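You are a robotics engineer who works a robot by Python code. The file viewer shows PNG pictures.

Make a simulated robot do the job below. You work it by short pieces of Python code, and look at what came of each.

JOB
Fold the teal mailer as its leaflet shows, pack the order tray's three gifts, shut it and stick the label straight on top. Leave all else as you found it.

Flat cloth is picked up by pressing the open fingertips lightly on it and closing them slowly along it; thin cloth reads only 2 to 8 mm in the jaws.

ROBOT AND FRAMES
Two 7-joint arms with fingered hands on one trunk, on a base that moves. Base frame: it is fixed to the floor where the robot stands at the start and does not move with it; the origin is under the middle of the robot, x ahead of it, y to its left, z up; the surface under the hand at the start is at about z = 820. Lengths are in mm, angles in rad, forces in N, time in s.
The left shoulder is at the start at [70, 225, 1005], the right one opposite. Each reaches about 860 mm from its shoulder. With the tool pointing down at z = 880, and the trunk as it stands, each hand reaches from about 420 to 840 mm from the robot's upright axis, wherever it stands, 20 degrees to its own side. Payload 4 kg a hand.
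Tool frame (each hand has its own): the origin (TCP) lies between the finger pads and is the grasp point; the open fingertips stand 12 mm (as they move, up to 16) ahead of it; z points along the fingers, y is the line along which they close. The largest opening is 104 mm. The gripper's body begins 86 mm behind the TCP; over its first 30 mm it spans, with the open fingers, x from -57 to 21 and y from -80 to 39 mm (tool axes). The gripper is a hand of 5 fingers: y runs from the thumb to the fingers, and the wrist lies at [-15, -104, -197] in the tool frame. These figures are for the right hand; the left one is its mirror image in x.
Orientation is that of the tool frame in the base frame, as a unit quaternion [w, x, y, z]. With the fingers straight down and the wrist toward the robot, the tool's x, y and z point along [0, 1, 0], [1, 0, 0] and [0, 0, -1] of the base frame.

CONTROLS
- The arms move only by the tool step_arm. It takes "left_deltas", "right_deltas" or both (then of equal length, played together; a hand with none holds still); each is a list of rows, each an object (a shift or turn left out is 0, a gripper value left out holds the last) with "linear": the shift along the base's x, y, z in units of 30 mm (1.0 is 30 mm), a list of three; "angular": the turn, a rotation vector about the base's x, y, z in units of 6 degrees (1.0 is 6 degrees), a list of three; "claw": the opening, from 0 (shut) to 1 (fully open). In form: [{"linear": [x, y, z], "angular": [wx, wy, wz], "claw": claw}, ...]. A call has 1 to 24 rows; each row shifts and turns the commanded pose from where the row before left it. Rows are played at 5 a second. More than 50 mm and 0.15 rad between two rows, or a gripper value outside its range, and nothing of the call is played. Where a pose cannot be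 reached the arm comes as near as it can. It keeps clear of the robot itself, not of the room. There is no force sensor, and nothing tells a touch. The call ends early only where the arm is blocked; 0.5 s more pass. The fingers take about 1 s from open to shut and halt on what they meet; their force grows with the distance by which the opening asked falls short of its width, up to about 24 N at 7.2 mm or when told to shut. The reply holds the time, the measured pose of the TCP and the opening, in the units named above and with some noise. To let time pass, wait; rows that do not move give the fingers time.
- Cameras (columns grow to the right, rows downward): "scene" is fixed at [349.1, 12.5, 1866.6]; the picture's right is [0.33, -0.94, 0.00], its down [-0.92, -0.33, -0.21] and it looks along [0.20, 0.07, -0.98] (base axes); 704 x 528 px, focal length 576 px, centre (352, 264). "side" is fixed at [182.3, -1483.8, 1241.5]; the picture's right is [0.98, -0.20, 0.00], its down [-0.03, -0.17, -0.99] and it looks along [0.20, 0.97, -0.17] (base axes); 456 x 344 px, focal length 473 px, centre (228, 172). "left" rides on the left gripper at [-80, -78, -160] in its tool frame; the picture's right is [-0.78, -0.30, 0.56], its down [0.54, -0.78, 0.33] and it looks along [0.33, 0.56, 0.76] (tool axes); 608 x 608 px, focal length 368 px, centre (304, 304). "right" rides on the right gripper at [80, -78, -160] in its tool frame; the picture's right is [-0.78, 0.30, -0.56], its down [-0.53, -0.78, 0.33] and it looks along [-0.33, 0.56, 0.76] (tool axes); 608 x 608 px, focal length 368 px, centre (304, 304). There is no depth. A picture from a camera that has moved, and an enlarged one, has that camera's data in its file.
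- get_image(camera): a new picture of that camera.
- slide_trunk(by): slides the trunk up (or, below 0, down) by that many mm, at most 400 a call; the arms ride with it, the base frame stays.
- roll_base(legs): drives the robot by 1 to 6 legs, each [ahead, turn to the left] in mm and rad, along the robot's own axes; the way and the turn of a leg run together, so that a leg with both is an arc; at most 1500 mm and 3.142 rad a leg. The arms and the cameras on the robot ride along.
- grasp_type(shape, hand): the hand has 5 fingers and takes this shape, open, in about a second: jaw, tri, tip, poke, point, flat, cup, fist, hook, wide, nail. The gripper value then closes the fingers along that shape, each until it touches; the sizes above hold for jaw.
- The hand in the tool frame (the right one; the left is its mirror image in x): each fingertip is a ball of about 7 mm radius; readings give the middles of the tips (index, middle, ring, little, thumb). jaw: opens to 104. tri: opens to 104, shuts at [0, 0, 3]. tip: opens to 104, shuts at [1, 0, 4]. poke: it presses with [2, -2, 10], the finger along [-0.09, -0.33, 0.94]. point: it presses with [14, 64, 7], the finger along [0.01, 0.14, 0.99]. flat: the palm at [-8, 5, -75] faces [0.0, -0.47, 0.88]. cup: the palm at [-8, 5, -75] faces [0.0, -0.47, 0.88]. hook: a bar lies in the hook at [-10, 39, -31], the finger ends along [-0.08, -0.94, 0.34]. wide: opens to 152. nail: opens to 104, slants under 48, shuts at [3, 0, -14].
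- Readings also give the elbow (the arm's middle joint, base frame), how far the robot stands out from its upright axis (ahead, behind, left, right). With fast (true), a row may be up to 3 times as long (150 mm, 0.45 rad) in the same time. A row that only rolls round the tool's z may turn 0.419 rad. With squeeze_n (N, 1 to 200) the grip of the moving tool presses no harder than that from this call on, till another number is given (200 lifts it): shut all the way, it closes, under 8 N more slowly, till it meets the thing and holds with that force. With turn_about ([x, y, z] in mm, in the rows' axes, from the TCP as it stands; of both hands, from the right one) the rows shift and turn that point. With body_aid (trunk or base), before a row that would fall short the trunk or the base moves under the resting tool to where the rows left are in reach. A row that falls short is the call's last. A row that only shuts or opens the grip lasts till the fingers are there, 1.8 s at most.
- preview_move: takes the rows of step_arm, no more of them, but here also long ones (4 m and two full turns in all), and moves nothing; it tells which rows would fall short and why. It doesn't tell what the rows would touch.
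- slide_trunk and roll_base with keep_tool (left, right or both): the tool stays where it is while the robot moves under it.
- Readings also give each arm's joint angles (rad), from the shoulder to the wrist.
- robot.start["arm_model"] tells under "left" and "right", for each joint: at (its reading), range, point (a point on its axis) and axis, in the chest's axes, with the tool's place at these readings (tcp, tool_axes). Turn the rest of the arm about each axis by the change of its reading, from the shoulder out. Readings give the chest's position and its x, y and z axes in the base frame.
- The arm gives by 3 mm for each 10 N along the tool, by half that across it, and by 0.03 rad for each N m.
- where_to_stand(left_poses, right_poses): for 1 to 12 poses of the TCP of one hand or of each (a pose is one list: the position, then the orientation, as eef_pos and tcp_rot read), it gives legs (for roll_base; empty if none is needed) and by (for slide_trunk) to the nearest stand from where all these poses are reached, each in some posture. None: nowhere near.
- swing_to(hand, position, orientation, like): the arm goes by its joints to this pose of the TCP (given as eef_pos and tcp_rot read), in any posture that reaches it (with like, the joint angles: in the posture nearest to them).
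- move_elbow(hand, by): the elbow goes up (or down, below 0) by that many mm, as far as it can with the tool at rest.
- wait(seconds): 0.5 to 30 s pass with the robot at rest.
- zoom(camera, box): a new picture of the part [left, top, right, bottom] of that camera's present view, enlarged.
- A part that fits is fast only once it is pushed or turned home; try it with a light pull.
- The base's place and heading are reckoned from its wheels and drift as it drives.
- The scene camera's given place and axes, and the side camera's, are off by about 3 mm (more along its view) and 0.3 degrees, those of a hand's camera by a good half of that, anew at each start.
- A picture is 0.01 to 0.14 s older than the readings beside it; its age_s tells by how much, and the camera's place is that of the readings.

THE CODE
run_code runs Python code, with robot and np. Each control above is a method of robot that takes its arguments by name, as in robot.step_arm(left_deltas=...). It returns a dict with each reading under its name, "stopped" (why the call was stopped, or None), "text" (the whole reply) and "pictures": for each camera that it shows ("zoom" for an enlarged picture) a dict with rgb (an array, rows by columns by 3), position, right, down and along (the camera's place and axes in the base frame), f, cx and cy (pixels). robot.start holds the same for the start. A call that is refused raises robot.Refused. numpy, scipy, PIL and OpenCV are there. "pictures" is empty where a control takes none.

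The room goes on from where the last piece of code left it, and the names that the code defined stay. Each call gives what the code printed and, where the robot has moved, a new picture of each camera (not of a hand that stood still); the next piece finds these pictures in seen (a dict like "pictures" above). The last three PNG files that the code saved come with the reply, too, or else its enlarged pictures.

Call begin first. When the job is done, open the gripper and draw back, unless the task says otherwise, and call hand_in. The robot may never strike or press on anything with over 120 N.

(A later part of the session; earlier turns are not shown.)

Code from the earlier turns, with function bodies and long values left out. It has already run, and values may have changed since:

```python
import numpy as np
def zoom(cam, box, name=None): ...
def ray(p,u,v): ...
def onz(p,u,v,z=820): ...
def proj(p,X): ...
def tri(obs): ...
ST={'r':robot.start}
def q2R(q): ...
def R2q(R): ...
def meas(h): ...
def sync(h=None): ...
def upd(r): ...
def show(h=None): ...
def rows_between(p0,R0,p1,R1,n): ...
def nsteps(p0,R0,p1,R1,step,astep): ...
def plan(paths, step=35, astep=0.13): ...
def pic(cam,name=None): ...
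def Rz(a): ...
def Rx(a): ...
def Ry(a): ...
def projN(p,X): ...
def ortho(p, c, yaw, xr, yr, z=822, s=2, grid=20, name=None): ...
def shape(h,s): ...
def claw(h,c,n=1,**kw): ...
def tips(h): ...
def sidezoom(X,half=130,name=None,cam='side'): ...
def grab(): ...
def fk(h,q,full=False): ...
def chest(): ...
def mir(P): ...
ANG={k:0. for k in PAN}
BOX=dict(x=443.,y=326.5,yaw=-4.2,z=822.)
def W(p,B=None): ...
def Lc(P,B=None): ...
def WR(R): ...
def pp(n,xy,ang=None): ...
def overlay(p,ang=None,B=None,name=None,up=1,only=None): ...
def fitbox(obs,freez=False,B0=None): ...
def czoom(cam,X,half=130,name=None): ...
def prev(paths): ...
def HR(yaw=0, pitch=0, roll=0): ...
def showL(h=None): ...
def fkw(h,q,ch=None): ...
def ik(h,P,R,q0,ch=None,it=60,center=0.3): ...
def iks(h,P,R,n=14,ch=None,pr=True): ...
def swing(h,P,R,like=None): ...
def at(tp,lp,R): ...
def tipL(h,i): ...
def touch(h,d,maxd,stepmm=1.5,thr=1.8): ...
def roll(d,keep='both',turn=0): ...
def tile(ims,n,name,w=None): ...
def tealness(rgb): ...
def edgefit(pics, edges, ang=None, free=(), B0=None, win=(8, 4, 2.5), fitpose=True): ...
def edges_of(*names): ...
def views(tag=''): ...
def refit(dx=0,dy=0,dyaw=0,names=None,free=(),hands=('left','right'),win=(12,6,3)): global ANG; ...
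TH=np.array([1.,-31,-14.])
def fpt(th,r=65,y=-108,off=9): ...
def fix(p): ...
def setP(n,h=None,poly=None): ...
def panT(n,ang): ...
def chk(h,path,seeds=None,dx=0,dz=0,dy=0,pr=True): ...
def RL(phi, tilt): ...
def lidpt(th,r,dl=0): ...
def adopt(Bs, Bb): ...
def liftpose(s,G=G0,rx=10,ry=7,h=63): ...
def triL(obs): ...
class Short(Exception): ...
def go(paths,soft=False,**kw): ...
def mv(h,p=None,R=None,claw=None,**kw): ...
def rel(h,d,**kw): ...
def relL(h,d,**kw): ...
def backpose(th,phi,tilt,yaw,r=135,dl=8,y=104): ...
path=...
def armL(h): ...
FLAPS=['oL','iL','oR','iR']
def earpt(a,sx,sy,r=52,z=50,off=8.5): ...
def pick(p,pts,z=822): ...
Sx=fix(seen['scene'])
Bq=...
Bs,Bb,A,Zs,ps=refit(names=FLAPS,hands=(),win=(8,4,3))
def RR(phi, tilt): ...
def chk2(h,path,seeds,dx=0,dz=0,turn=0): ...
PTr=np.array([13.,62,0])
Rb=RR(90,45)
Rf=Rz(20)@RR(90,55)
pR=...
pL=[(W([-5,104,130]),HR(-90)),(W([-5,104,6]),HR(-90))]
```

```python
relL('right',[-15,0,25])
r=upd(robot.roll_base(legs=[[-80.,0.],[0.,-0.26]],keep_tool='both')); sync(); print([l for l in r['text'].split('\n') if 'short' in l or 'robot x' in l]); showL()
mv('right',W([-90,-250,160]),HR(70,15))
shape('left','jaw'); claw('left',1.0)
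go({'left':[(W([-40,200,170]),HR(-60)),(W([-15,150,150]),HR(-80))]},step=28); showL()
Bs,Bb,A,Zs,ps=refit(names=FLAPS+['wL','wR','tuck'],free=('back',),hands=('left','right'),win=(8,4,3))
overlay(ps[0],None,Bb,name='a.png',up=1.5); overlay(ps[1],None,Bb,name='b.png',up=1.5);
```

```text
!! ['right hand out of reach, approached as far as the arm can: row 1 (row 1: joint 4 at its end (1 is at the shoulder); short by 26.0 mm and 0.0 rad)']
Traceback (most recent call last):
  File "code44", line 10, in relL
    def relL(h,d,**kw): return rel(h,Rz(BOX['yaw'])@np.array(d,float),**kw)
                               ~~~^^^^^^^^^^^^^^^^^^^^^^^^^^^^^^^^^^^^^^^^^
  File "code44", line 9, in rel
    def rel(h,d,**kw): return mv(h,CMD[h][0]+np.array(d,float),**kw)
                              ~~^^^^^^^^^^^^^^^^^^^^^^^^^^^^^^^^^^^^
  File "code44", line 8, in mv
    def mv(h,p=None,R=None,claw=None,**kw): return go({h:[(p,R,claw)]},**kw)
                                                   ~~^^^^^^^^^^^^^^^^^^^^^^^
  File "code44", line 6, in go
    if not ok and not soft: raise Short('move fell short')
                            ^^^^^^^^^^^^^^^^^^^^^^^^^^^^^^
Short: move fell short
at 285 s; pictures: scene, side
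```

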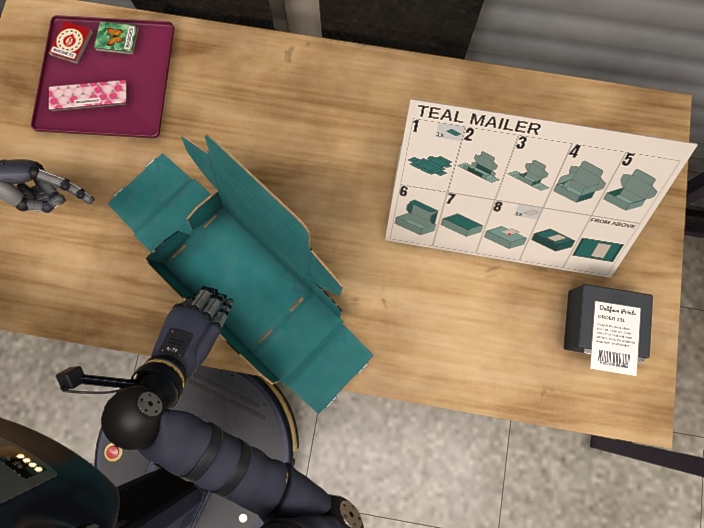

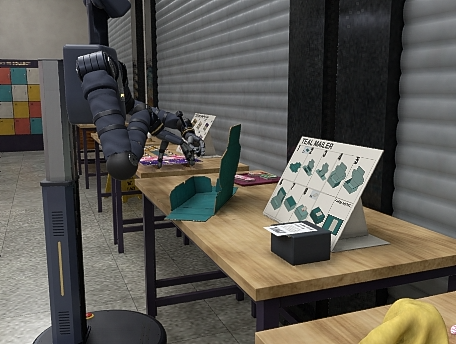

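```python
r=upd(robot.roll_base(legs=[[-80.,0.],[0.,-0.26]],keep_tool='both')); sync(); print([l for l in r['text'].split('\n') if 'short' in l or 'robot x' in l]); showL()
mv('right',W([-70,-250,150]),HR(70,15))
shape('left','jaw'); claw('left',1.0)
go({'left':[(W([-40,200,170]),HR(-60)),(W([-15,150,150]),HR(-80))]},step=28); showL()
Bs,Bb,A,Zs,ps=refit(names=FLAPS+['wL','wR','tuck'],free=('back',),hands=('left','right'),win=(8,4,3))
overlay(ps[0],None,Bb,name='a.png',up=1.5); overlay(ps[1],None,Bb,name='b.png',up=1.5);
```

```text
['robot x, y, heading: [-48.5, 344.4, -0.347]']
left loc [-136.3  247.9  139.9] err [0. 0. 0.] rot [0. 0. 0.] grip 0.0 q [-0.58, 1.3, 0.1, 1.72, 2.45, -0.76, -0.57]
right loc [-103.3  -52.8  151.2] err [0. 0. 0.] rot [0. 0. 0.] grip 95.9 q [0.52, 0.25, -1.11, 2.14, 0.1, -1.6, 0.81]
left jaw [[-6.2, 59.0, 1.9], [11.1, 49.7, 4.1], [27.9, 54.1, 2.0], [42.6, 48.4, -15.2], [-2.3, -55.5, 3.2]] 92.6
left loc [-16.6 149.6 150.1] err [-1.6 -0.4  0.1] rot [0.1 0.1 0.1] grip 94.4 q [0.64, 0.86, -0.63, 1.62, 1.57, -1.38, -1.03]
right loc [ -74.8 -249.4  153.1] err [-4.8  0.6  3.1] rot [ 0.2 -0.  -0.1] grip 95.9 q [0.59, 1.16, -1.02, 2.12, 1.47, -0.58, -0.5]
n 163 rms 0.56 {'x': 457.06, 'y': 270.55, 'yaw': -23.55, 'z': 822.0} {'back': np.float64(82.6)}
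n 248 rms 0.64 {'x': 458.61, 'y': 273.04, 'yaw': -23.66, 'z': 822.0} {'back': np.float64(82.0)}
at 300 s; pictures: scene, right, left, side, a.png, b.png
```

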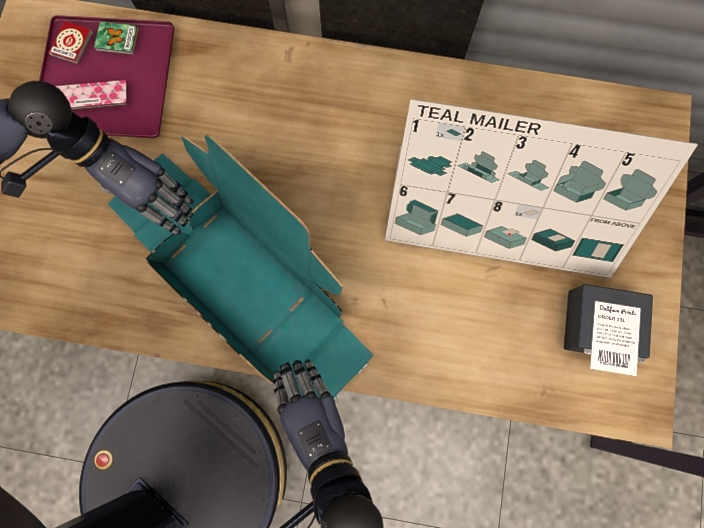

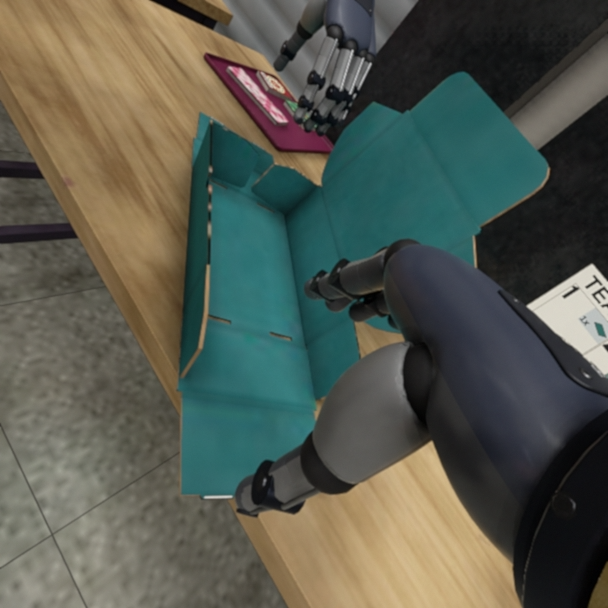

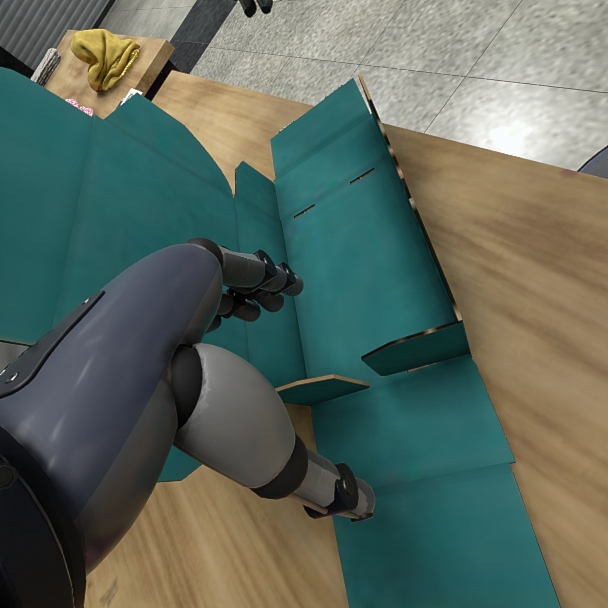

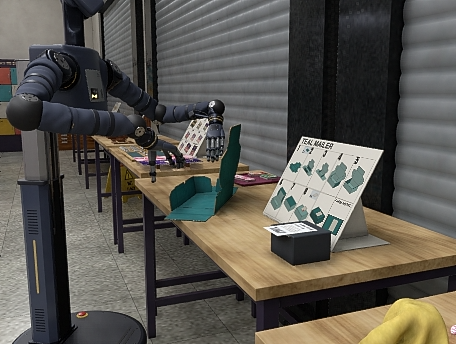

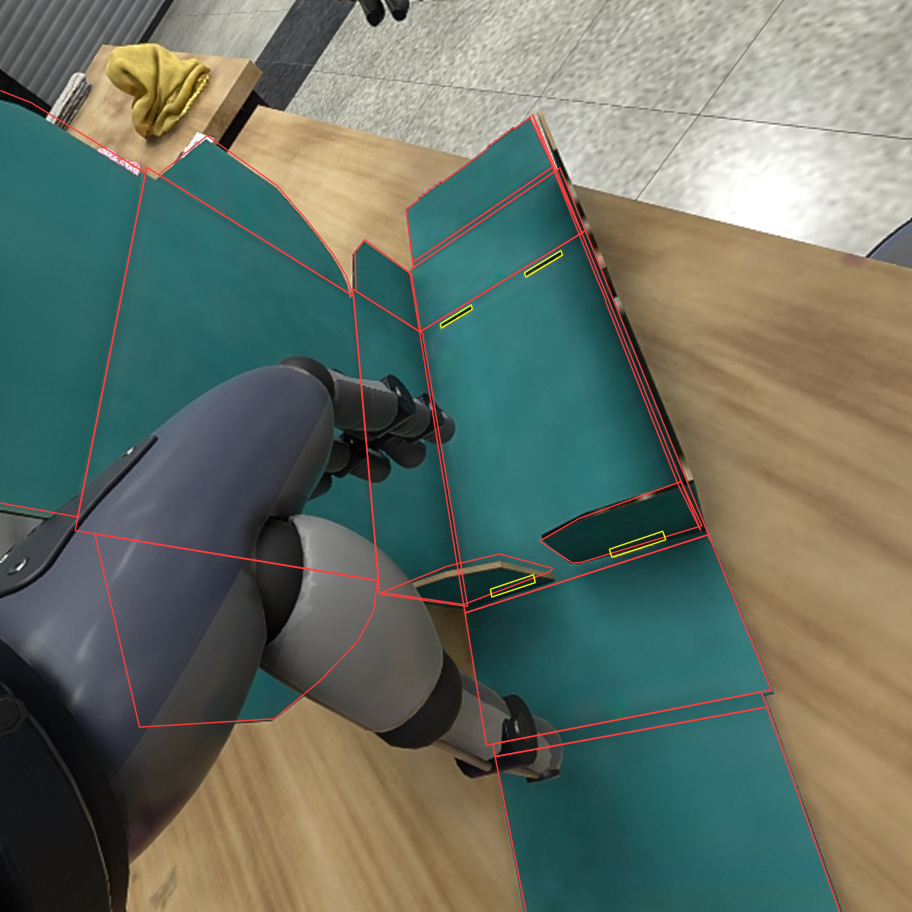

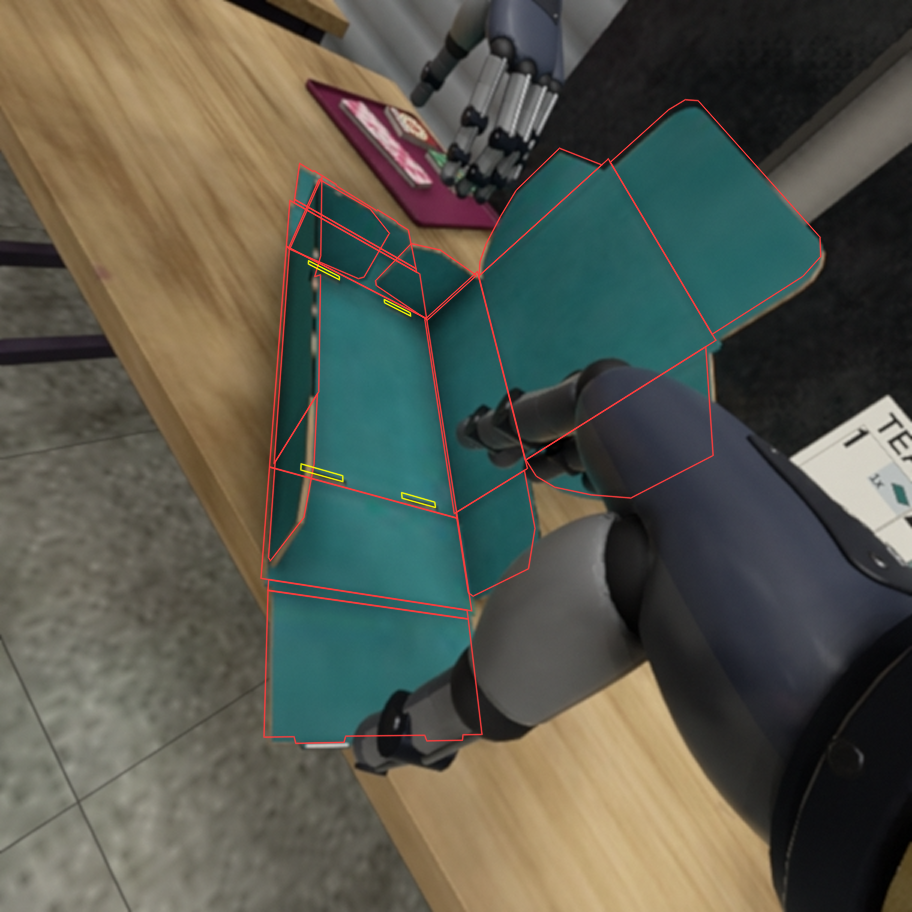

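```python
Bb.update(x=458.3,y=272.3,yaw=-23.6); adopt(Bs,Bb); ANG['back']=82.5
def settle(h,n=1):
    for i in range(n):
        upd(robot.step_arm(**{h+'_deltas':[{'linear':[0,0,0]}]}))
go({'left':[(W([-5,104,130]),HR(-90)),(W([-5,104,30]),HR(-90))]},step=22)
mv('left',W([-5,104,5.5]),step=6); showL('left'); print(tips('left'))
shape('right','point'); PT_R=tips('right')[0].copy()
Rb=Rz(20)@RR(90,45)
pre=[(at(PT_R,[60,-250,110],Rb),Rb),(at(PT_R,[110,-225,46],Rb),Rb),(at(PT_R,[104,-175,42],Rb),Rb)]
arc=[(at(PT_R,earpt(a,1,-1,r=56,z=42)+[3,0,0],Rb),Rb) for a in (0,20,40,60,80,95,110,124)]
prev({'right':pre+arc})
go({'right':pre},step=20); print(tipL('right',0)); showL('right')
a=czoom('scene',W([40,-150,40]),150)['rgb']
go({'right':arc[:3]},step=7); print(tipL('right',0)); showL()
b=czoom('scene',W([40,-150,40]),150)['rgb']; tile([a,b],2,'a.png')
```

```text
left loc [ -6.7 104.8  11.1] err [-1.7  0.8  5.6] rot [-0.9  0.3 -0.1] grip 93.5 q [0.6, 0.6, -0.75, 1.24, 1.48, -1.29, -1.43]
[[ -6.2  59.    1.9]
 [ 10.1  58.7   3.5]
 [ 26.8  59.8   0.8]
 [ 42.9  55.9 -17.6]
 [  0.4 -58.9   1.6]]
right point [[15.0, 63.9, 0.7], [-9.7, -6.6, -56.1], [-24.9, -11.1, -57.2], [-39.1, -10.7, -62.0], [18.2, 32.1, -28.1]] 0.0
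every row is in reach
right fingertips at the last pose, as now bent (base frame): [[446.0, 173.0, 863.0], [372.0, 121.0, 886.0], [367.0, 109.0, 877.0], [368.0, 96.0, 872.0], [414.0, 159.0, 886.0]]
[ 102.9 -177.    41.1]
right loc [  46.9 -208.2   31.4] err [-0.9 -1.  -0.5] rot [-0.2 -0.1 -0.1] grip 0.0 q [0.61, 0.71, -1.08, 1.34, 1.85, -0.49, -0.11]
[  50.  -167.8   40.7]
left loc [ -5.4 103.7  10.6] err [-0.4 -0.3  5.1] rot [-1.2  0.3 -0.1] grip 93.9 q [0.59, 0.61, -0.75, 1.24, 1.48, -1.29, -1.43]
right loc [  -6.1 -199.    31. ] err [ 0.2 -0.3 -0.9] rot [-0.2 -0.1 -0.2] grip 96.1 q [0.56, 0.81, -1.16, 1.55, 1.7, -0.35, 0.08]
at 315 s; pictures: scene, right, left, side, a.png
```

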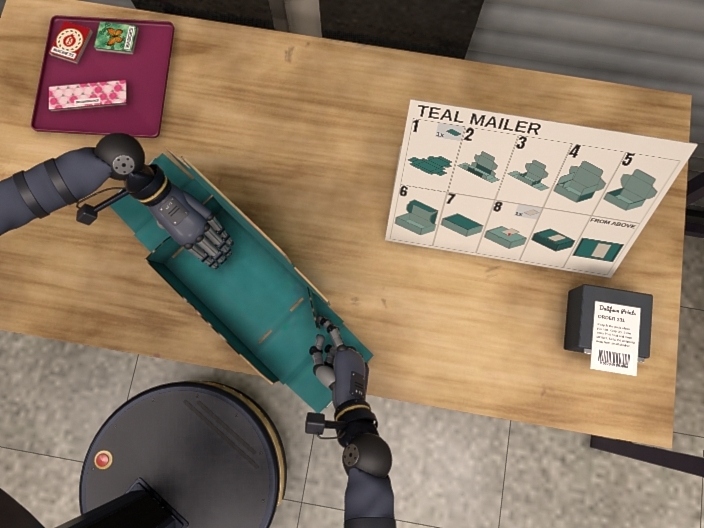

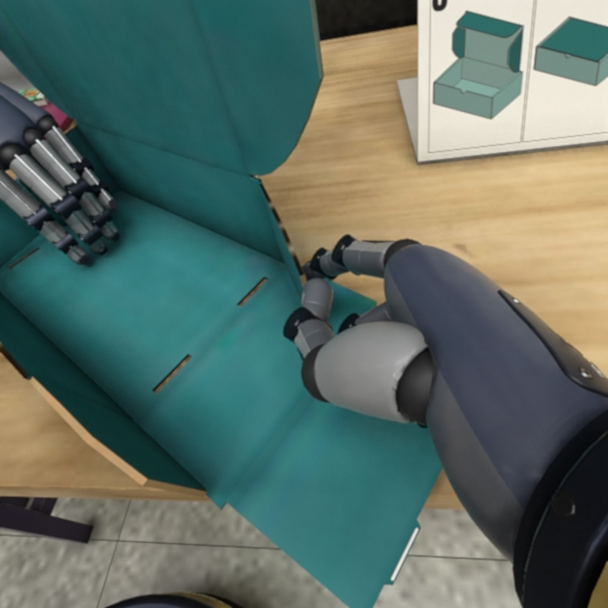

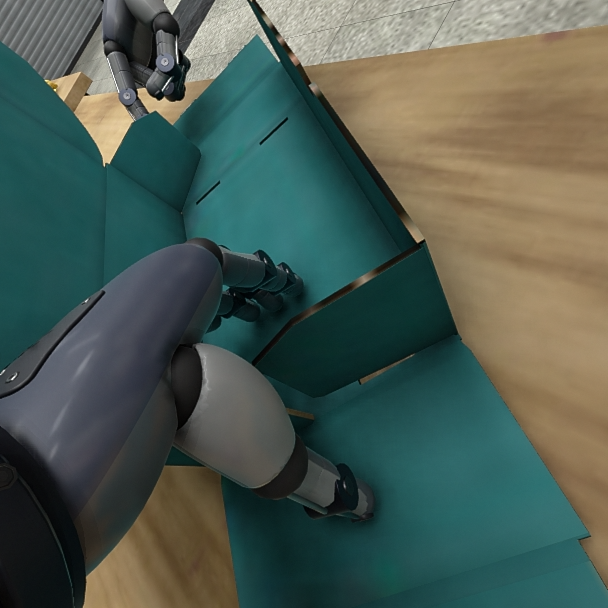

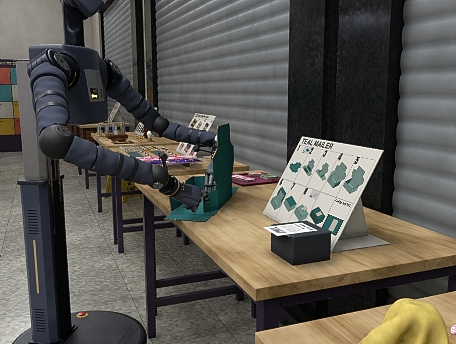

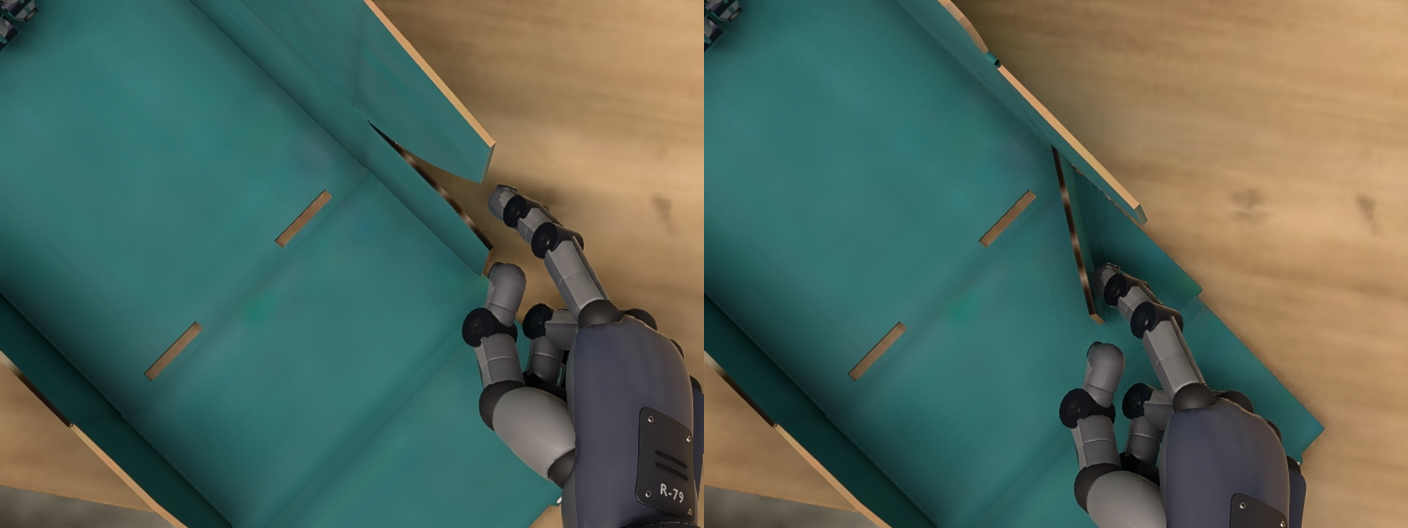

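```python
arc=[(at(PT_R,earpt(a,1,-1,r=56,z=42)+[1,0,0],Rb),Rb) for a in (60,80,95,110,124)]
go({'right':arc},step=7); print(tipL('right',0)); showL()
a=czoom('scene',W([20,-130,40]),150)['rgb']
go({'right':[(at(PT_R,earpt(a,1,-1,r=56,z=42),Rb),Rb) for a in (105,85,70)]+[(at(PT_R,[25,-200,55],Rb),Rb)]},step=12)
ANG['beR']=90
b=overlay(czoom('scene',W([20,-130,40]),150)); tile([a,b],2,'a.png')
overlay(pic('right'),name='b.png',up=1.5);
```

```text
[ 25.3 -94.9  41. ]
left loc [ -5.3 103.6  10.7] err [-0.3 -0.4  5.2] rot [-1.   0.1 -0.1] grip 93.9 q [0.59, 0.61, -0.75, 1.24, 1.48, -1.28, -1.43]
right loc [ -28.1 -125.8   31.4] err [ 1.8  0.3 -0.5] rot [-0.  -0.1 -0.1] grip 96.1 q [0.55, 0.69, -1.2, 1.62, 1.14, -0.34, 0.62]
at 325 s; pictures: scene, right, side, a.png, b.png
```

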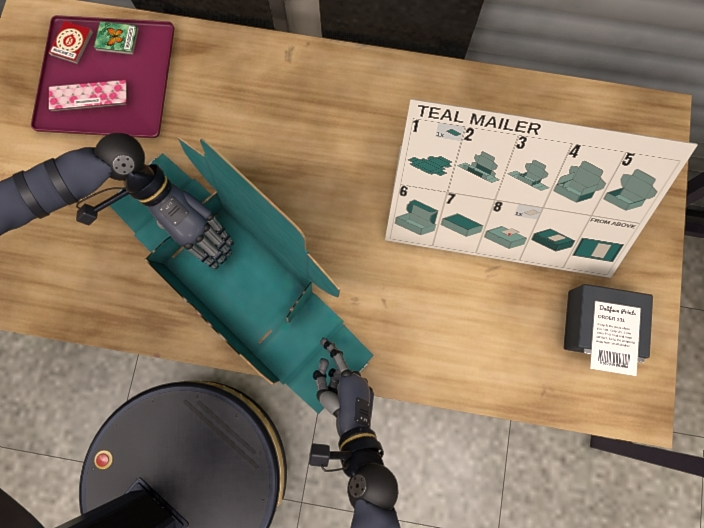

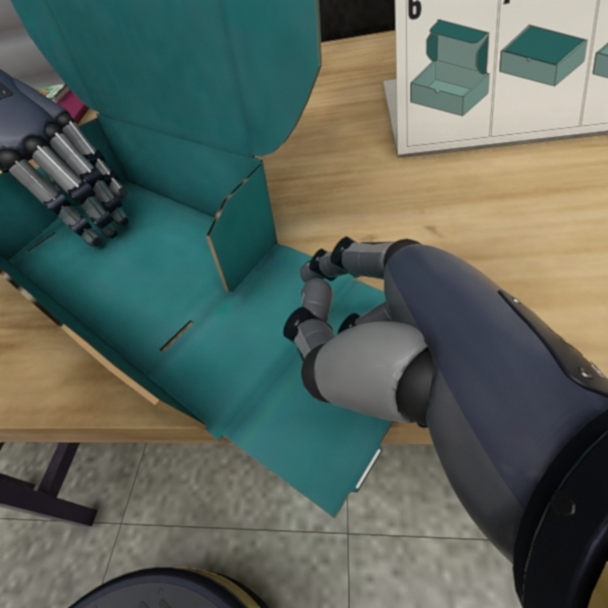

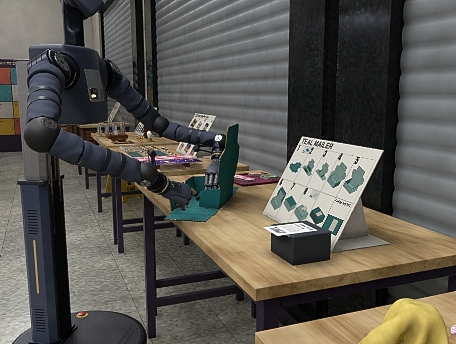

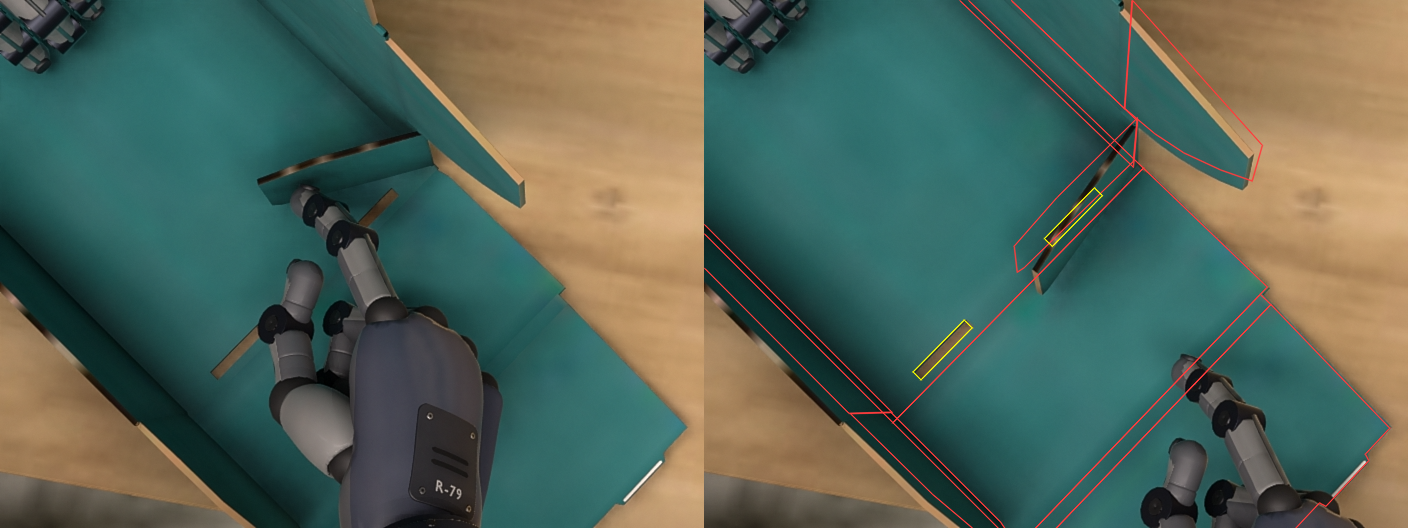

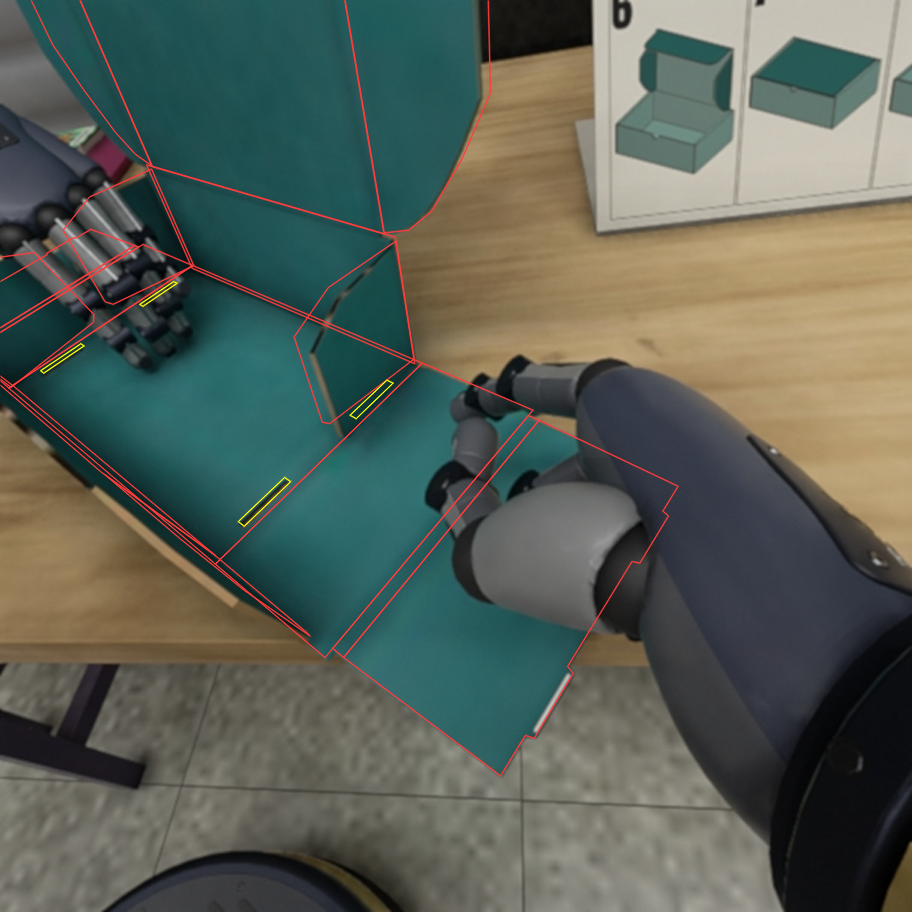

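```python
ANG['front']=83
go({'right':[(at(PT_R,earpt(a,1,-1,r=56,z=42)+[1,0,0],Rb),Rb) for a in (70,95,115,126,135)]},step=9)
go({'right':[(at(PT_R,earpt(a,1,-1,r=56,z=42),Rb),Rb) for a in (110,85,70)]+[(at(PT_R,[25,-205,55],Rb),Rb)]},step=12)
a=overlay(czoom('scene',W([0,-130,40]),150))
Rf=Rz(15)@RR(90,58)
pre=[(at(PT_R,[0,-225,115],Rb),Rb),(at(PT_R,[-108,-200,115],Rf),Rf),(at(PT_R,[-108,-176,36],Rf),Rf)]
arc=[(at(PT_R,earpt(a,-1,-1,r=58,z=36,off=9)+[-3,0,0],Rf),Rf) for a in (0,20,40)]
prev({'right':pre+arc})
go({'right':pre},step=22); print(tipL('right',0)); showL('right')
go({'right':arc},step=7); print(tipL('right',0)); showL()
b=overlay(czoom('scene',W([0,-130,40]),150)); tile([a,b],2,'a.png')
```

```text
every row is in reach
right fingertips at the last pose, as now bent (base frame): [[346.0, 136.0, 857.0], [269.0, 96.0, 894.0], [264.0, 82.0, 889.0], [262.0, 70.0, 886.0], [312.0, 130.0, 882.0]]
[-108.9 -176.1   35.4]
right loc [-166.6 -204.1   27.7] err [-0.3  1.1 -0.9] rot [-0.2 -0.2 -0.2] grip 0.0 q [0.05, 0.95, -0.99, 2.13, 0.16, -0.55, 1.29]
[ -48.5 -172.2   34.7]
left loc [ -5.3 104.7  11. ] err [-0.3  0.7  5.5] rot [-1.2  0.   0.1] grip 94.2 q [0.59, 0.61, -0.75, 1.24, 1.48, -1.28, -1.43]
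right loc [-105.9 -198.9   27.9] err [ 1.5 -1.5 -0.7] rot [-0.4 -0.2 -0.1] grip 0.0 q [0.26, 0.9, -1.06, 2.0, 0.36, -0.54, 1.19]
at 340 s; pictures: scene, right, side, a.png
```

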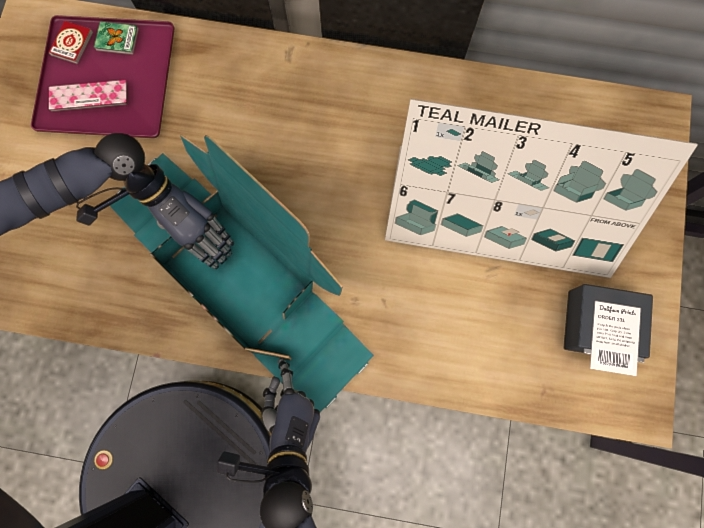

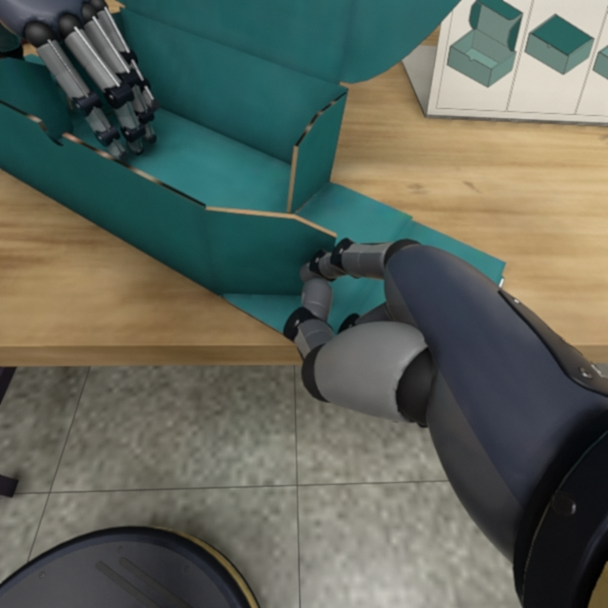

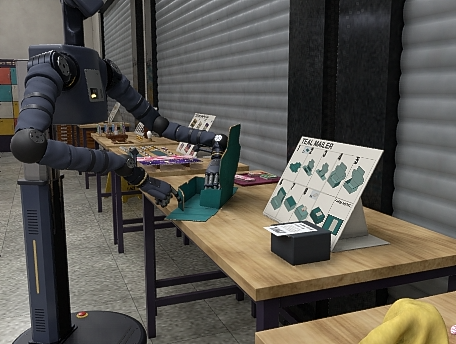

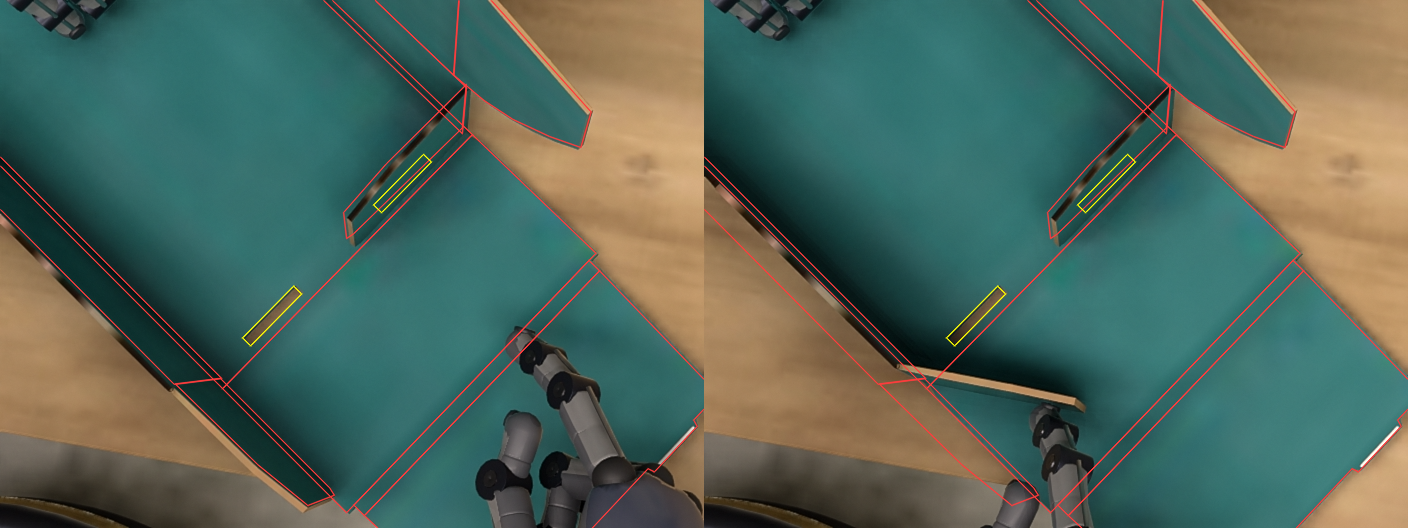

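```python
ANG['beR']=88
go({'right':[(at(PT_R,earpt(a,-1,-1,r=56,z=36)+[-1,0,0],Rf),Rf) for a in (60,80,95,110,122,133)]},step=7); print(tipL('right',0)); showL()
a=czoom('scene',W([0,-130,40]),150)['rgb']
go({'right':[(at(PT_R,earpt(a,-1,-1,r=56,z=38),Rf),Rf) for a in (110,85,70)]+[(at(PT_R,[-15,-200,60],Rf),Rf)]},step=12)
ANG['feR']=90
b=overlay(czoom('scene',W([0,-130,40]),150)); tile([a,b],2,'a.png')
overlay(pic('right'),name='b.png',up=1.5);
```

```text
[-29.1 -90.3  34.6]
left loc [ -5.4 103.9  12.2] err [-0.4 -0.1  6.7] rot [-1.2  0.   0.1] grip 93.7 q [0.59, 0.61, -0.75, 1.24, 1.48, -1.28, -1.43]
right loc [ -87.5 -117.7   26.7] err [ 1.6 -2.5 -1.9] rot [-0.2 -0.3 -0.4] grip 0.0 q [0.34, 0.65, -1.09, 1.91, 0.29, -0.7, 1.21]
at 350 s; pictures: scene, right, side, a.png, b.png
```

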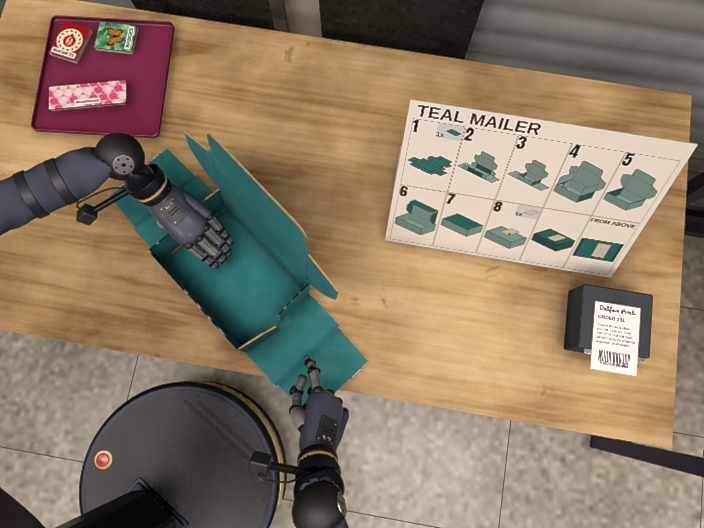

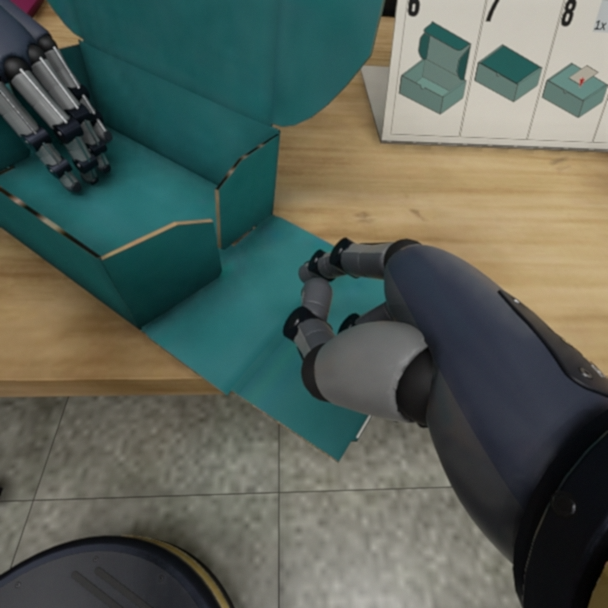

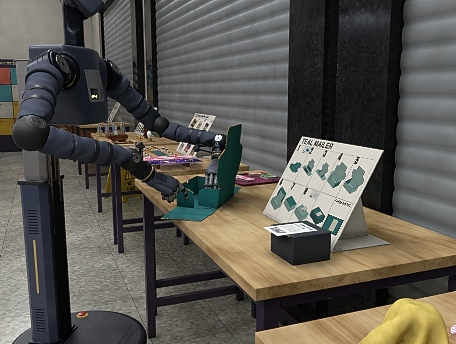

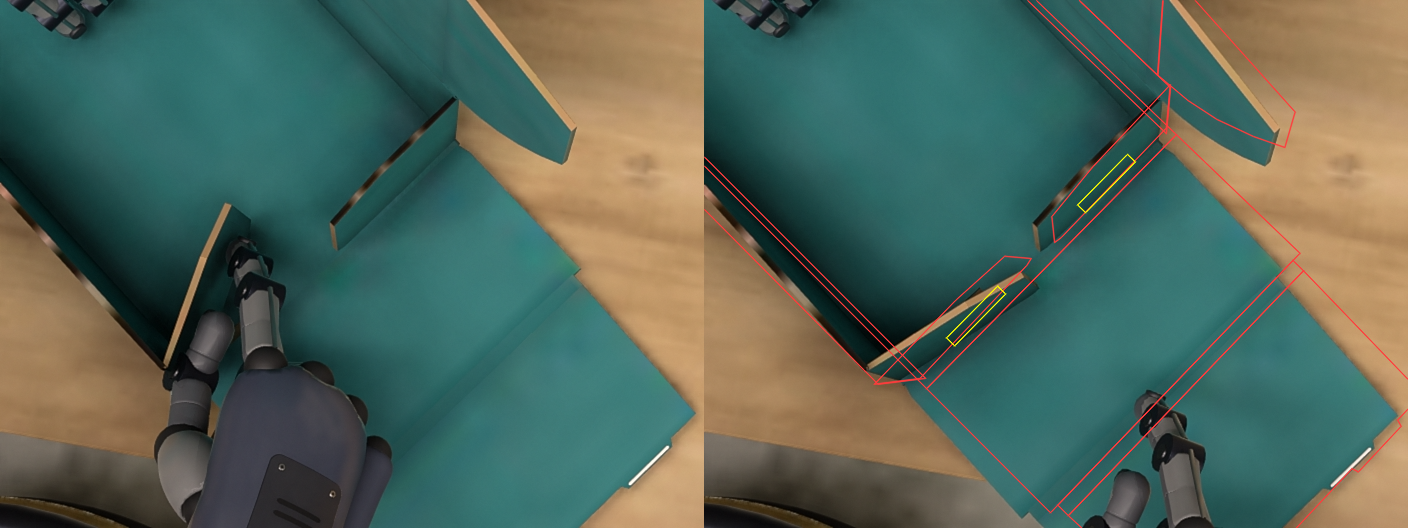

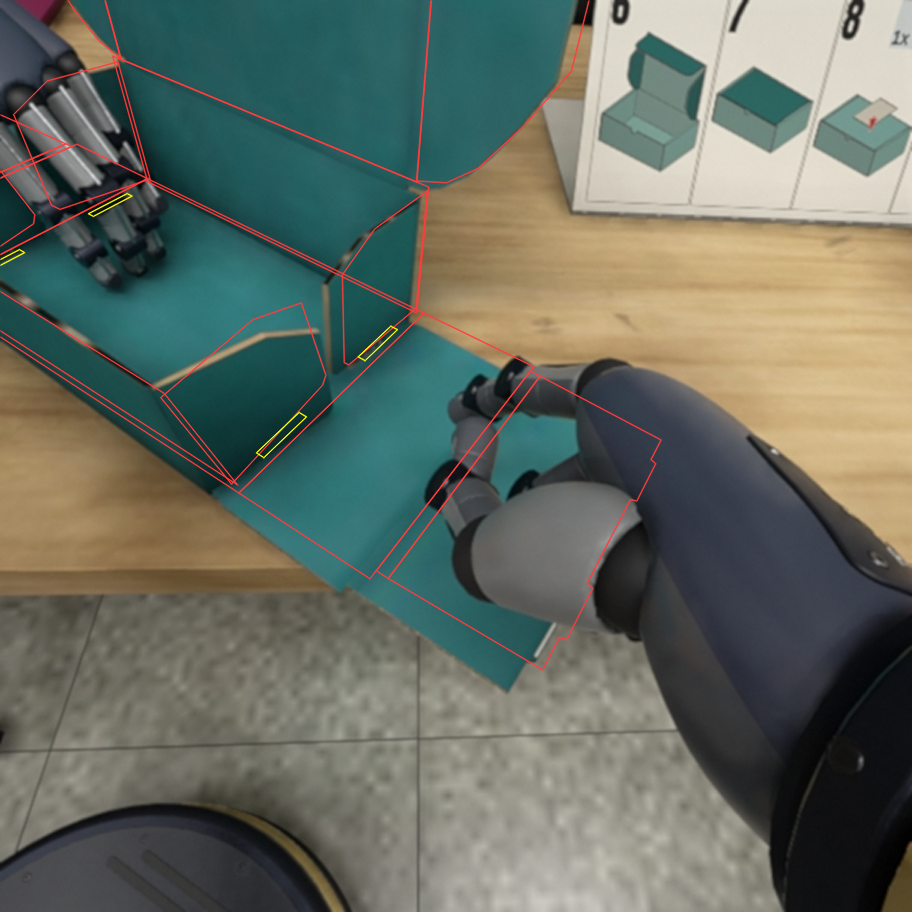

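```python
Bs,Bb,A,Zs,ps=refit(-4,0,-3,names=FLAPS+['wR','tuck'],hands=(),win=(14,6,3)); BOX.update(Bs)
Rf=Rz(45)@RR(90,55)
go({'right':[(at(PT_R,[-15,-175,45],Rf),Rf)]+[(at(PT_R,earpt(a,-1,-1,r=56,z=38)+[-1,0,0],Rf),Rf) for a in (65,85,100,112,124,134)]},step=9); print(tipL('right',0)); showL()
a=czoom('scene',W([0,-130,40]),150)['rgb']
go({'right':[(at(PT_R,earpt(a,-1,-1,r=56,z=38),Rf),Rf) for a in (110,85,70)]+[(at(PT_R,[-10,-200,70],Rf),Rf)]},step=12)
Bs,Bb,A,Zs,ps=refit(names=FLAPS+['wR','tuck'],hands=(),win=(8,4,3)); BOX.update(Bs)
b=overlay(czoom('scene',W([0,-130,40]),150)); tile([a,b],2,'a.png')
overlay(pic('right'),name='b.png',up=1.5);
```

```text
n 161 rms 0.54 {'x': 458.85, 'y': 277.0, 'yaw': -26.31, 'z': 822.0} {}
[-28.4 -88.7  36.4]
left loc [-8.6 98.8 10.6] err [-0.3 -0.4  5.1] rot [-1.1 -0.   0.1] grip 94.5 q [0.59, 0.61, -0.74, 1.25, 1.48, -1.28, -1.43]
right loc [ -64.6 -140.5   29.3] err [ 2.9 -1.1 -0.7] rot [-0.1 -0.2 -0.3] grip 0.0 q [0.93, 0.72, -1.66, 1.66, 1.56, -0.32, 0.17]
n 154 rms 0.52 {'x': 458.68, 'y': 276.8, 'yaw': -26.31, 'z': 822.0} {}
at 362 s; pictures: scene, right, side, a.png, b.png
```

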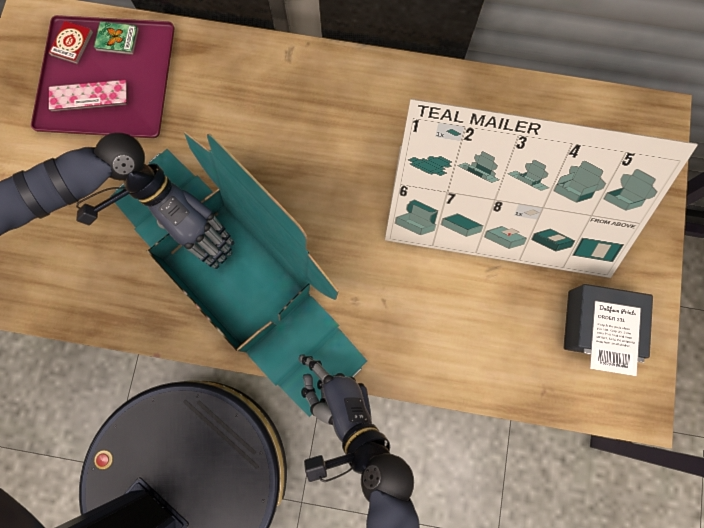

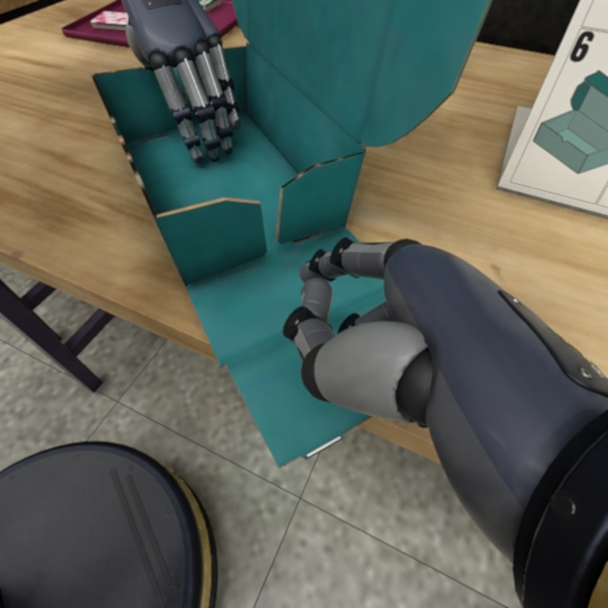

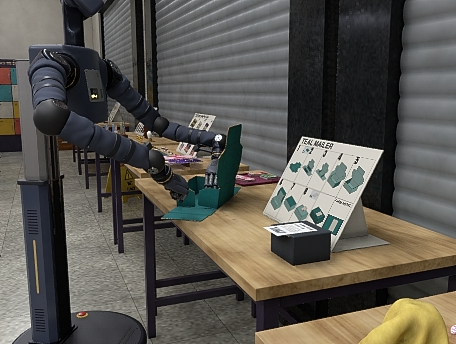

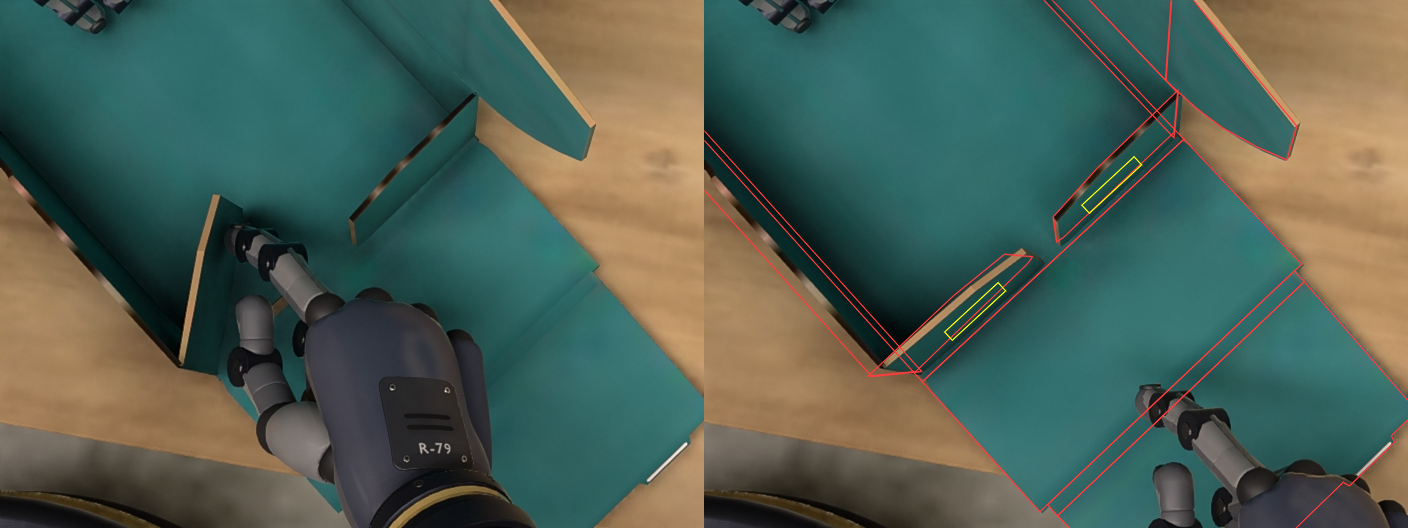

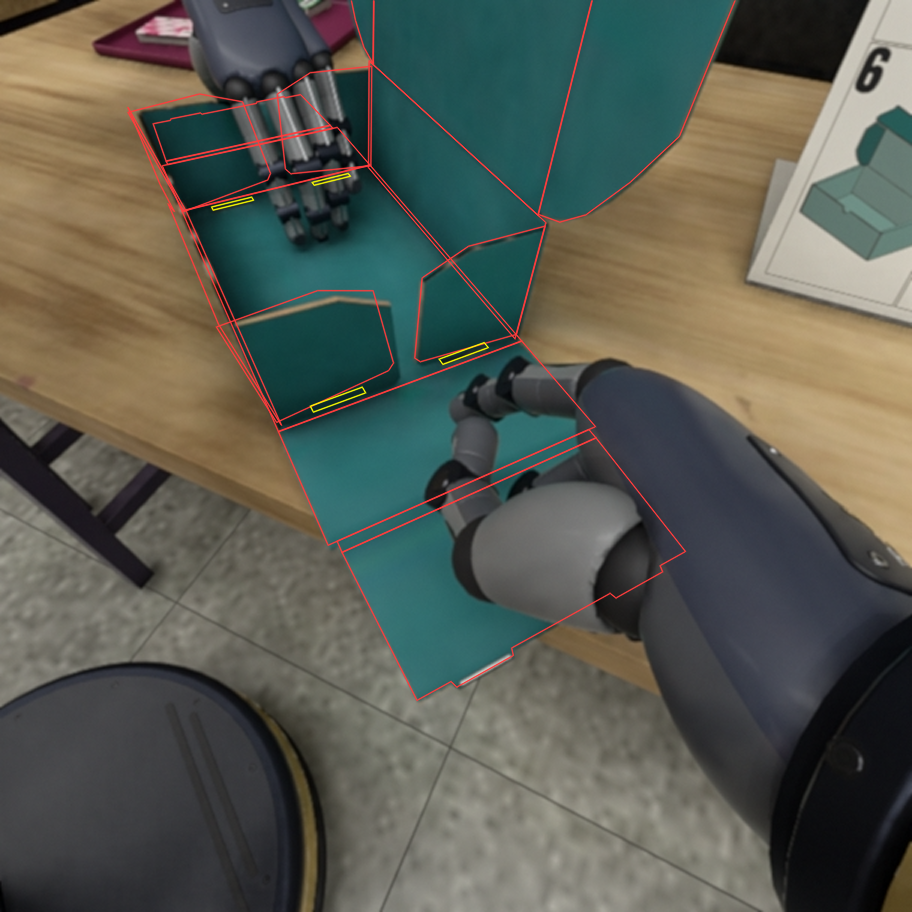

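```python
ANG.update(front=89,feR=89)
mv('right',at(PT_R,[-30,-270,90],Rf))
shape('right','nail'); claw('right',0.44); TH=tips('right')[4].copy(); print(tips('right'))
def sidept(th,ph,r=66,off=8.5):
    t=np.radians(th);u=np.radians(th+ph)
    return np.array([-77*np.cos(t)-r*np.cos(u)-off*np.sin(u),77*np.sin(t)+r*np.sin(u)-off*np.cos(u)-1.5])
def SP(sz,x,sy): return [x,sy*(121.5-sz[0]),sz[1]]
Rs=HR(90,28)
pre=[(at(TH,[-42,-308,60],Rs),Rs),(at(TH,[-42,-308,-15],Rs),Rs)]
prev({'right':pre+[(at(TH,SP(sidept(90,33),-42,-1),Rs),Rs)]})
go({'right':pre},step=22); settle('right'); print(tipL('right',4)); showL('right')
mv('right',at(TH,[-42,-272,-15],Rs),step=8); print(tipL('right',4))
a=czoom('side',W([-20,-230,30]),130)['rgb']
go({'right':[(at(TH,[-42,-271,2],Rs),Rs)]+[(at(TH,SP(sidept(t,min(t,30),r),-42,-1),Rs),Rs) for t,r in ((6,69),(14,67),(22,66),(30,66))]},step=8); print(tipL('right',4)); showL()
b=czoom('side',W([-20,-200,60]),150)['rgb']; tile([a,b],2,'a.png')
```

```text
right nail [[0.7, 59.3, 2.4], [-8.7, -4.1, -46.2], [-24.7, -8.8, -57.4], [-35.7, -9.7, -62.7], [2.6, -56.2, 2.9]] 93.7
[[  1.   28.6 -13.5]
 [ -8.6  -3.5 -46.8]
 [-25.   -7.2 -54.2]
 [-36.6  -8.5 -62.3]
 [  2.2 -30.3 -15.5]]
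every row is in reach
right fingertips at the last pose, as now bent (base frame): [[406.0, 258.0, 983.0], [395.0, 215.0, 997.0], [406.0, 201.0, 1002.0], [414.0, 192.0, 1008.0], [381.0, 211.0, 956.0]]
[ -39.2 -307.6  -17.5]
right loc [ -37.8 -273.6  -16.5] err [ 2.   0.4 -2. ] rot [ 0.2 -0.1 -0.1] grip 45.2 q [0.46, 0.8, -1.05, 1.29, 2.37, -0.89, -1.91]
[ -40.8 -271.7  -16.9]
[ -40.2 -228.6   85.9]
left loc [-8.  98.9 10.9] err [ 0.2 -0.6  5.4] rot [-1.1  0.1  0.1] grip 94.1 q [0.59, 0.61, -0.74, 1.25, 1.48, -1.28, -1.43]
right loc [ -38.8 -194.7   89. ] err [ 1.  -0.2 -1.4] rot [ 0.  -0.1 -0. ] grip 45.8 q [0.66, 0.87, -1.18, 1.67, 2.2, -0.66, -1.47]
at 377 s; pictures: scene, right, side, a.png
```

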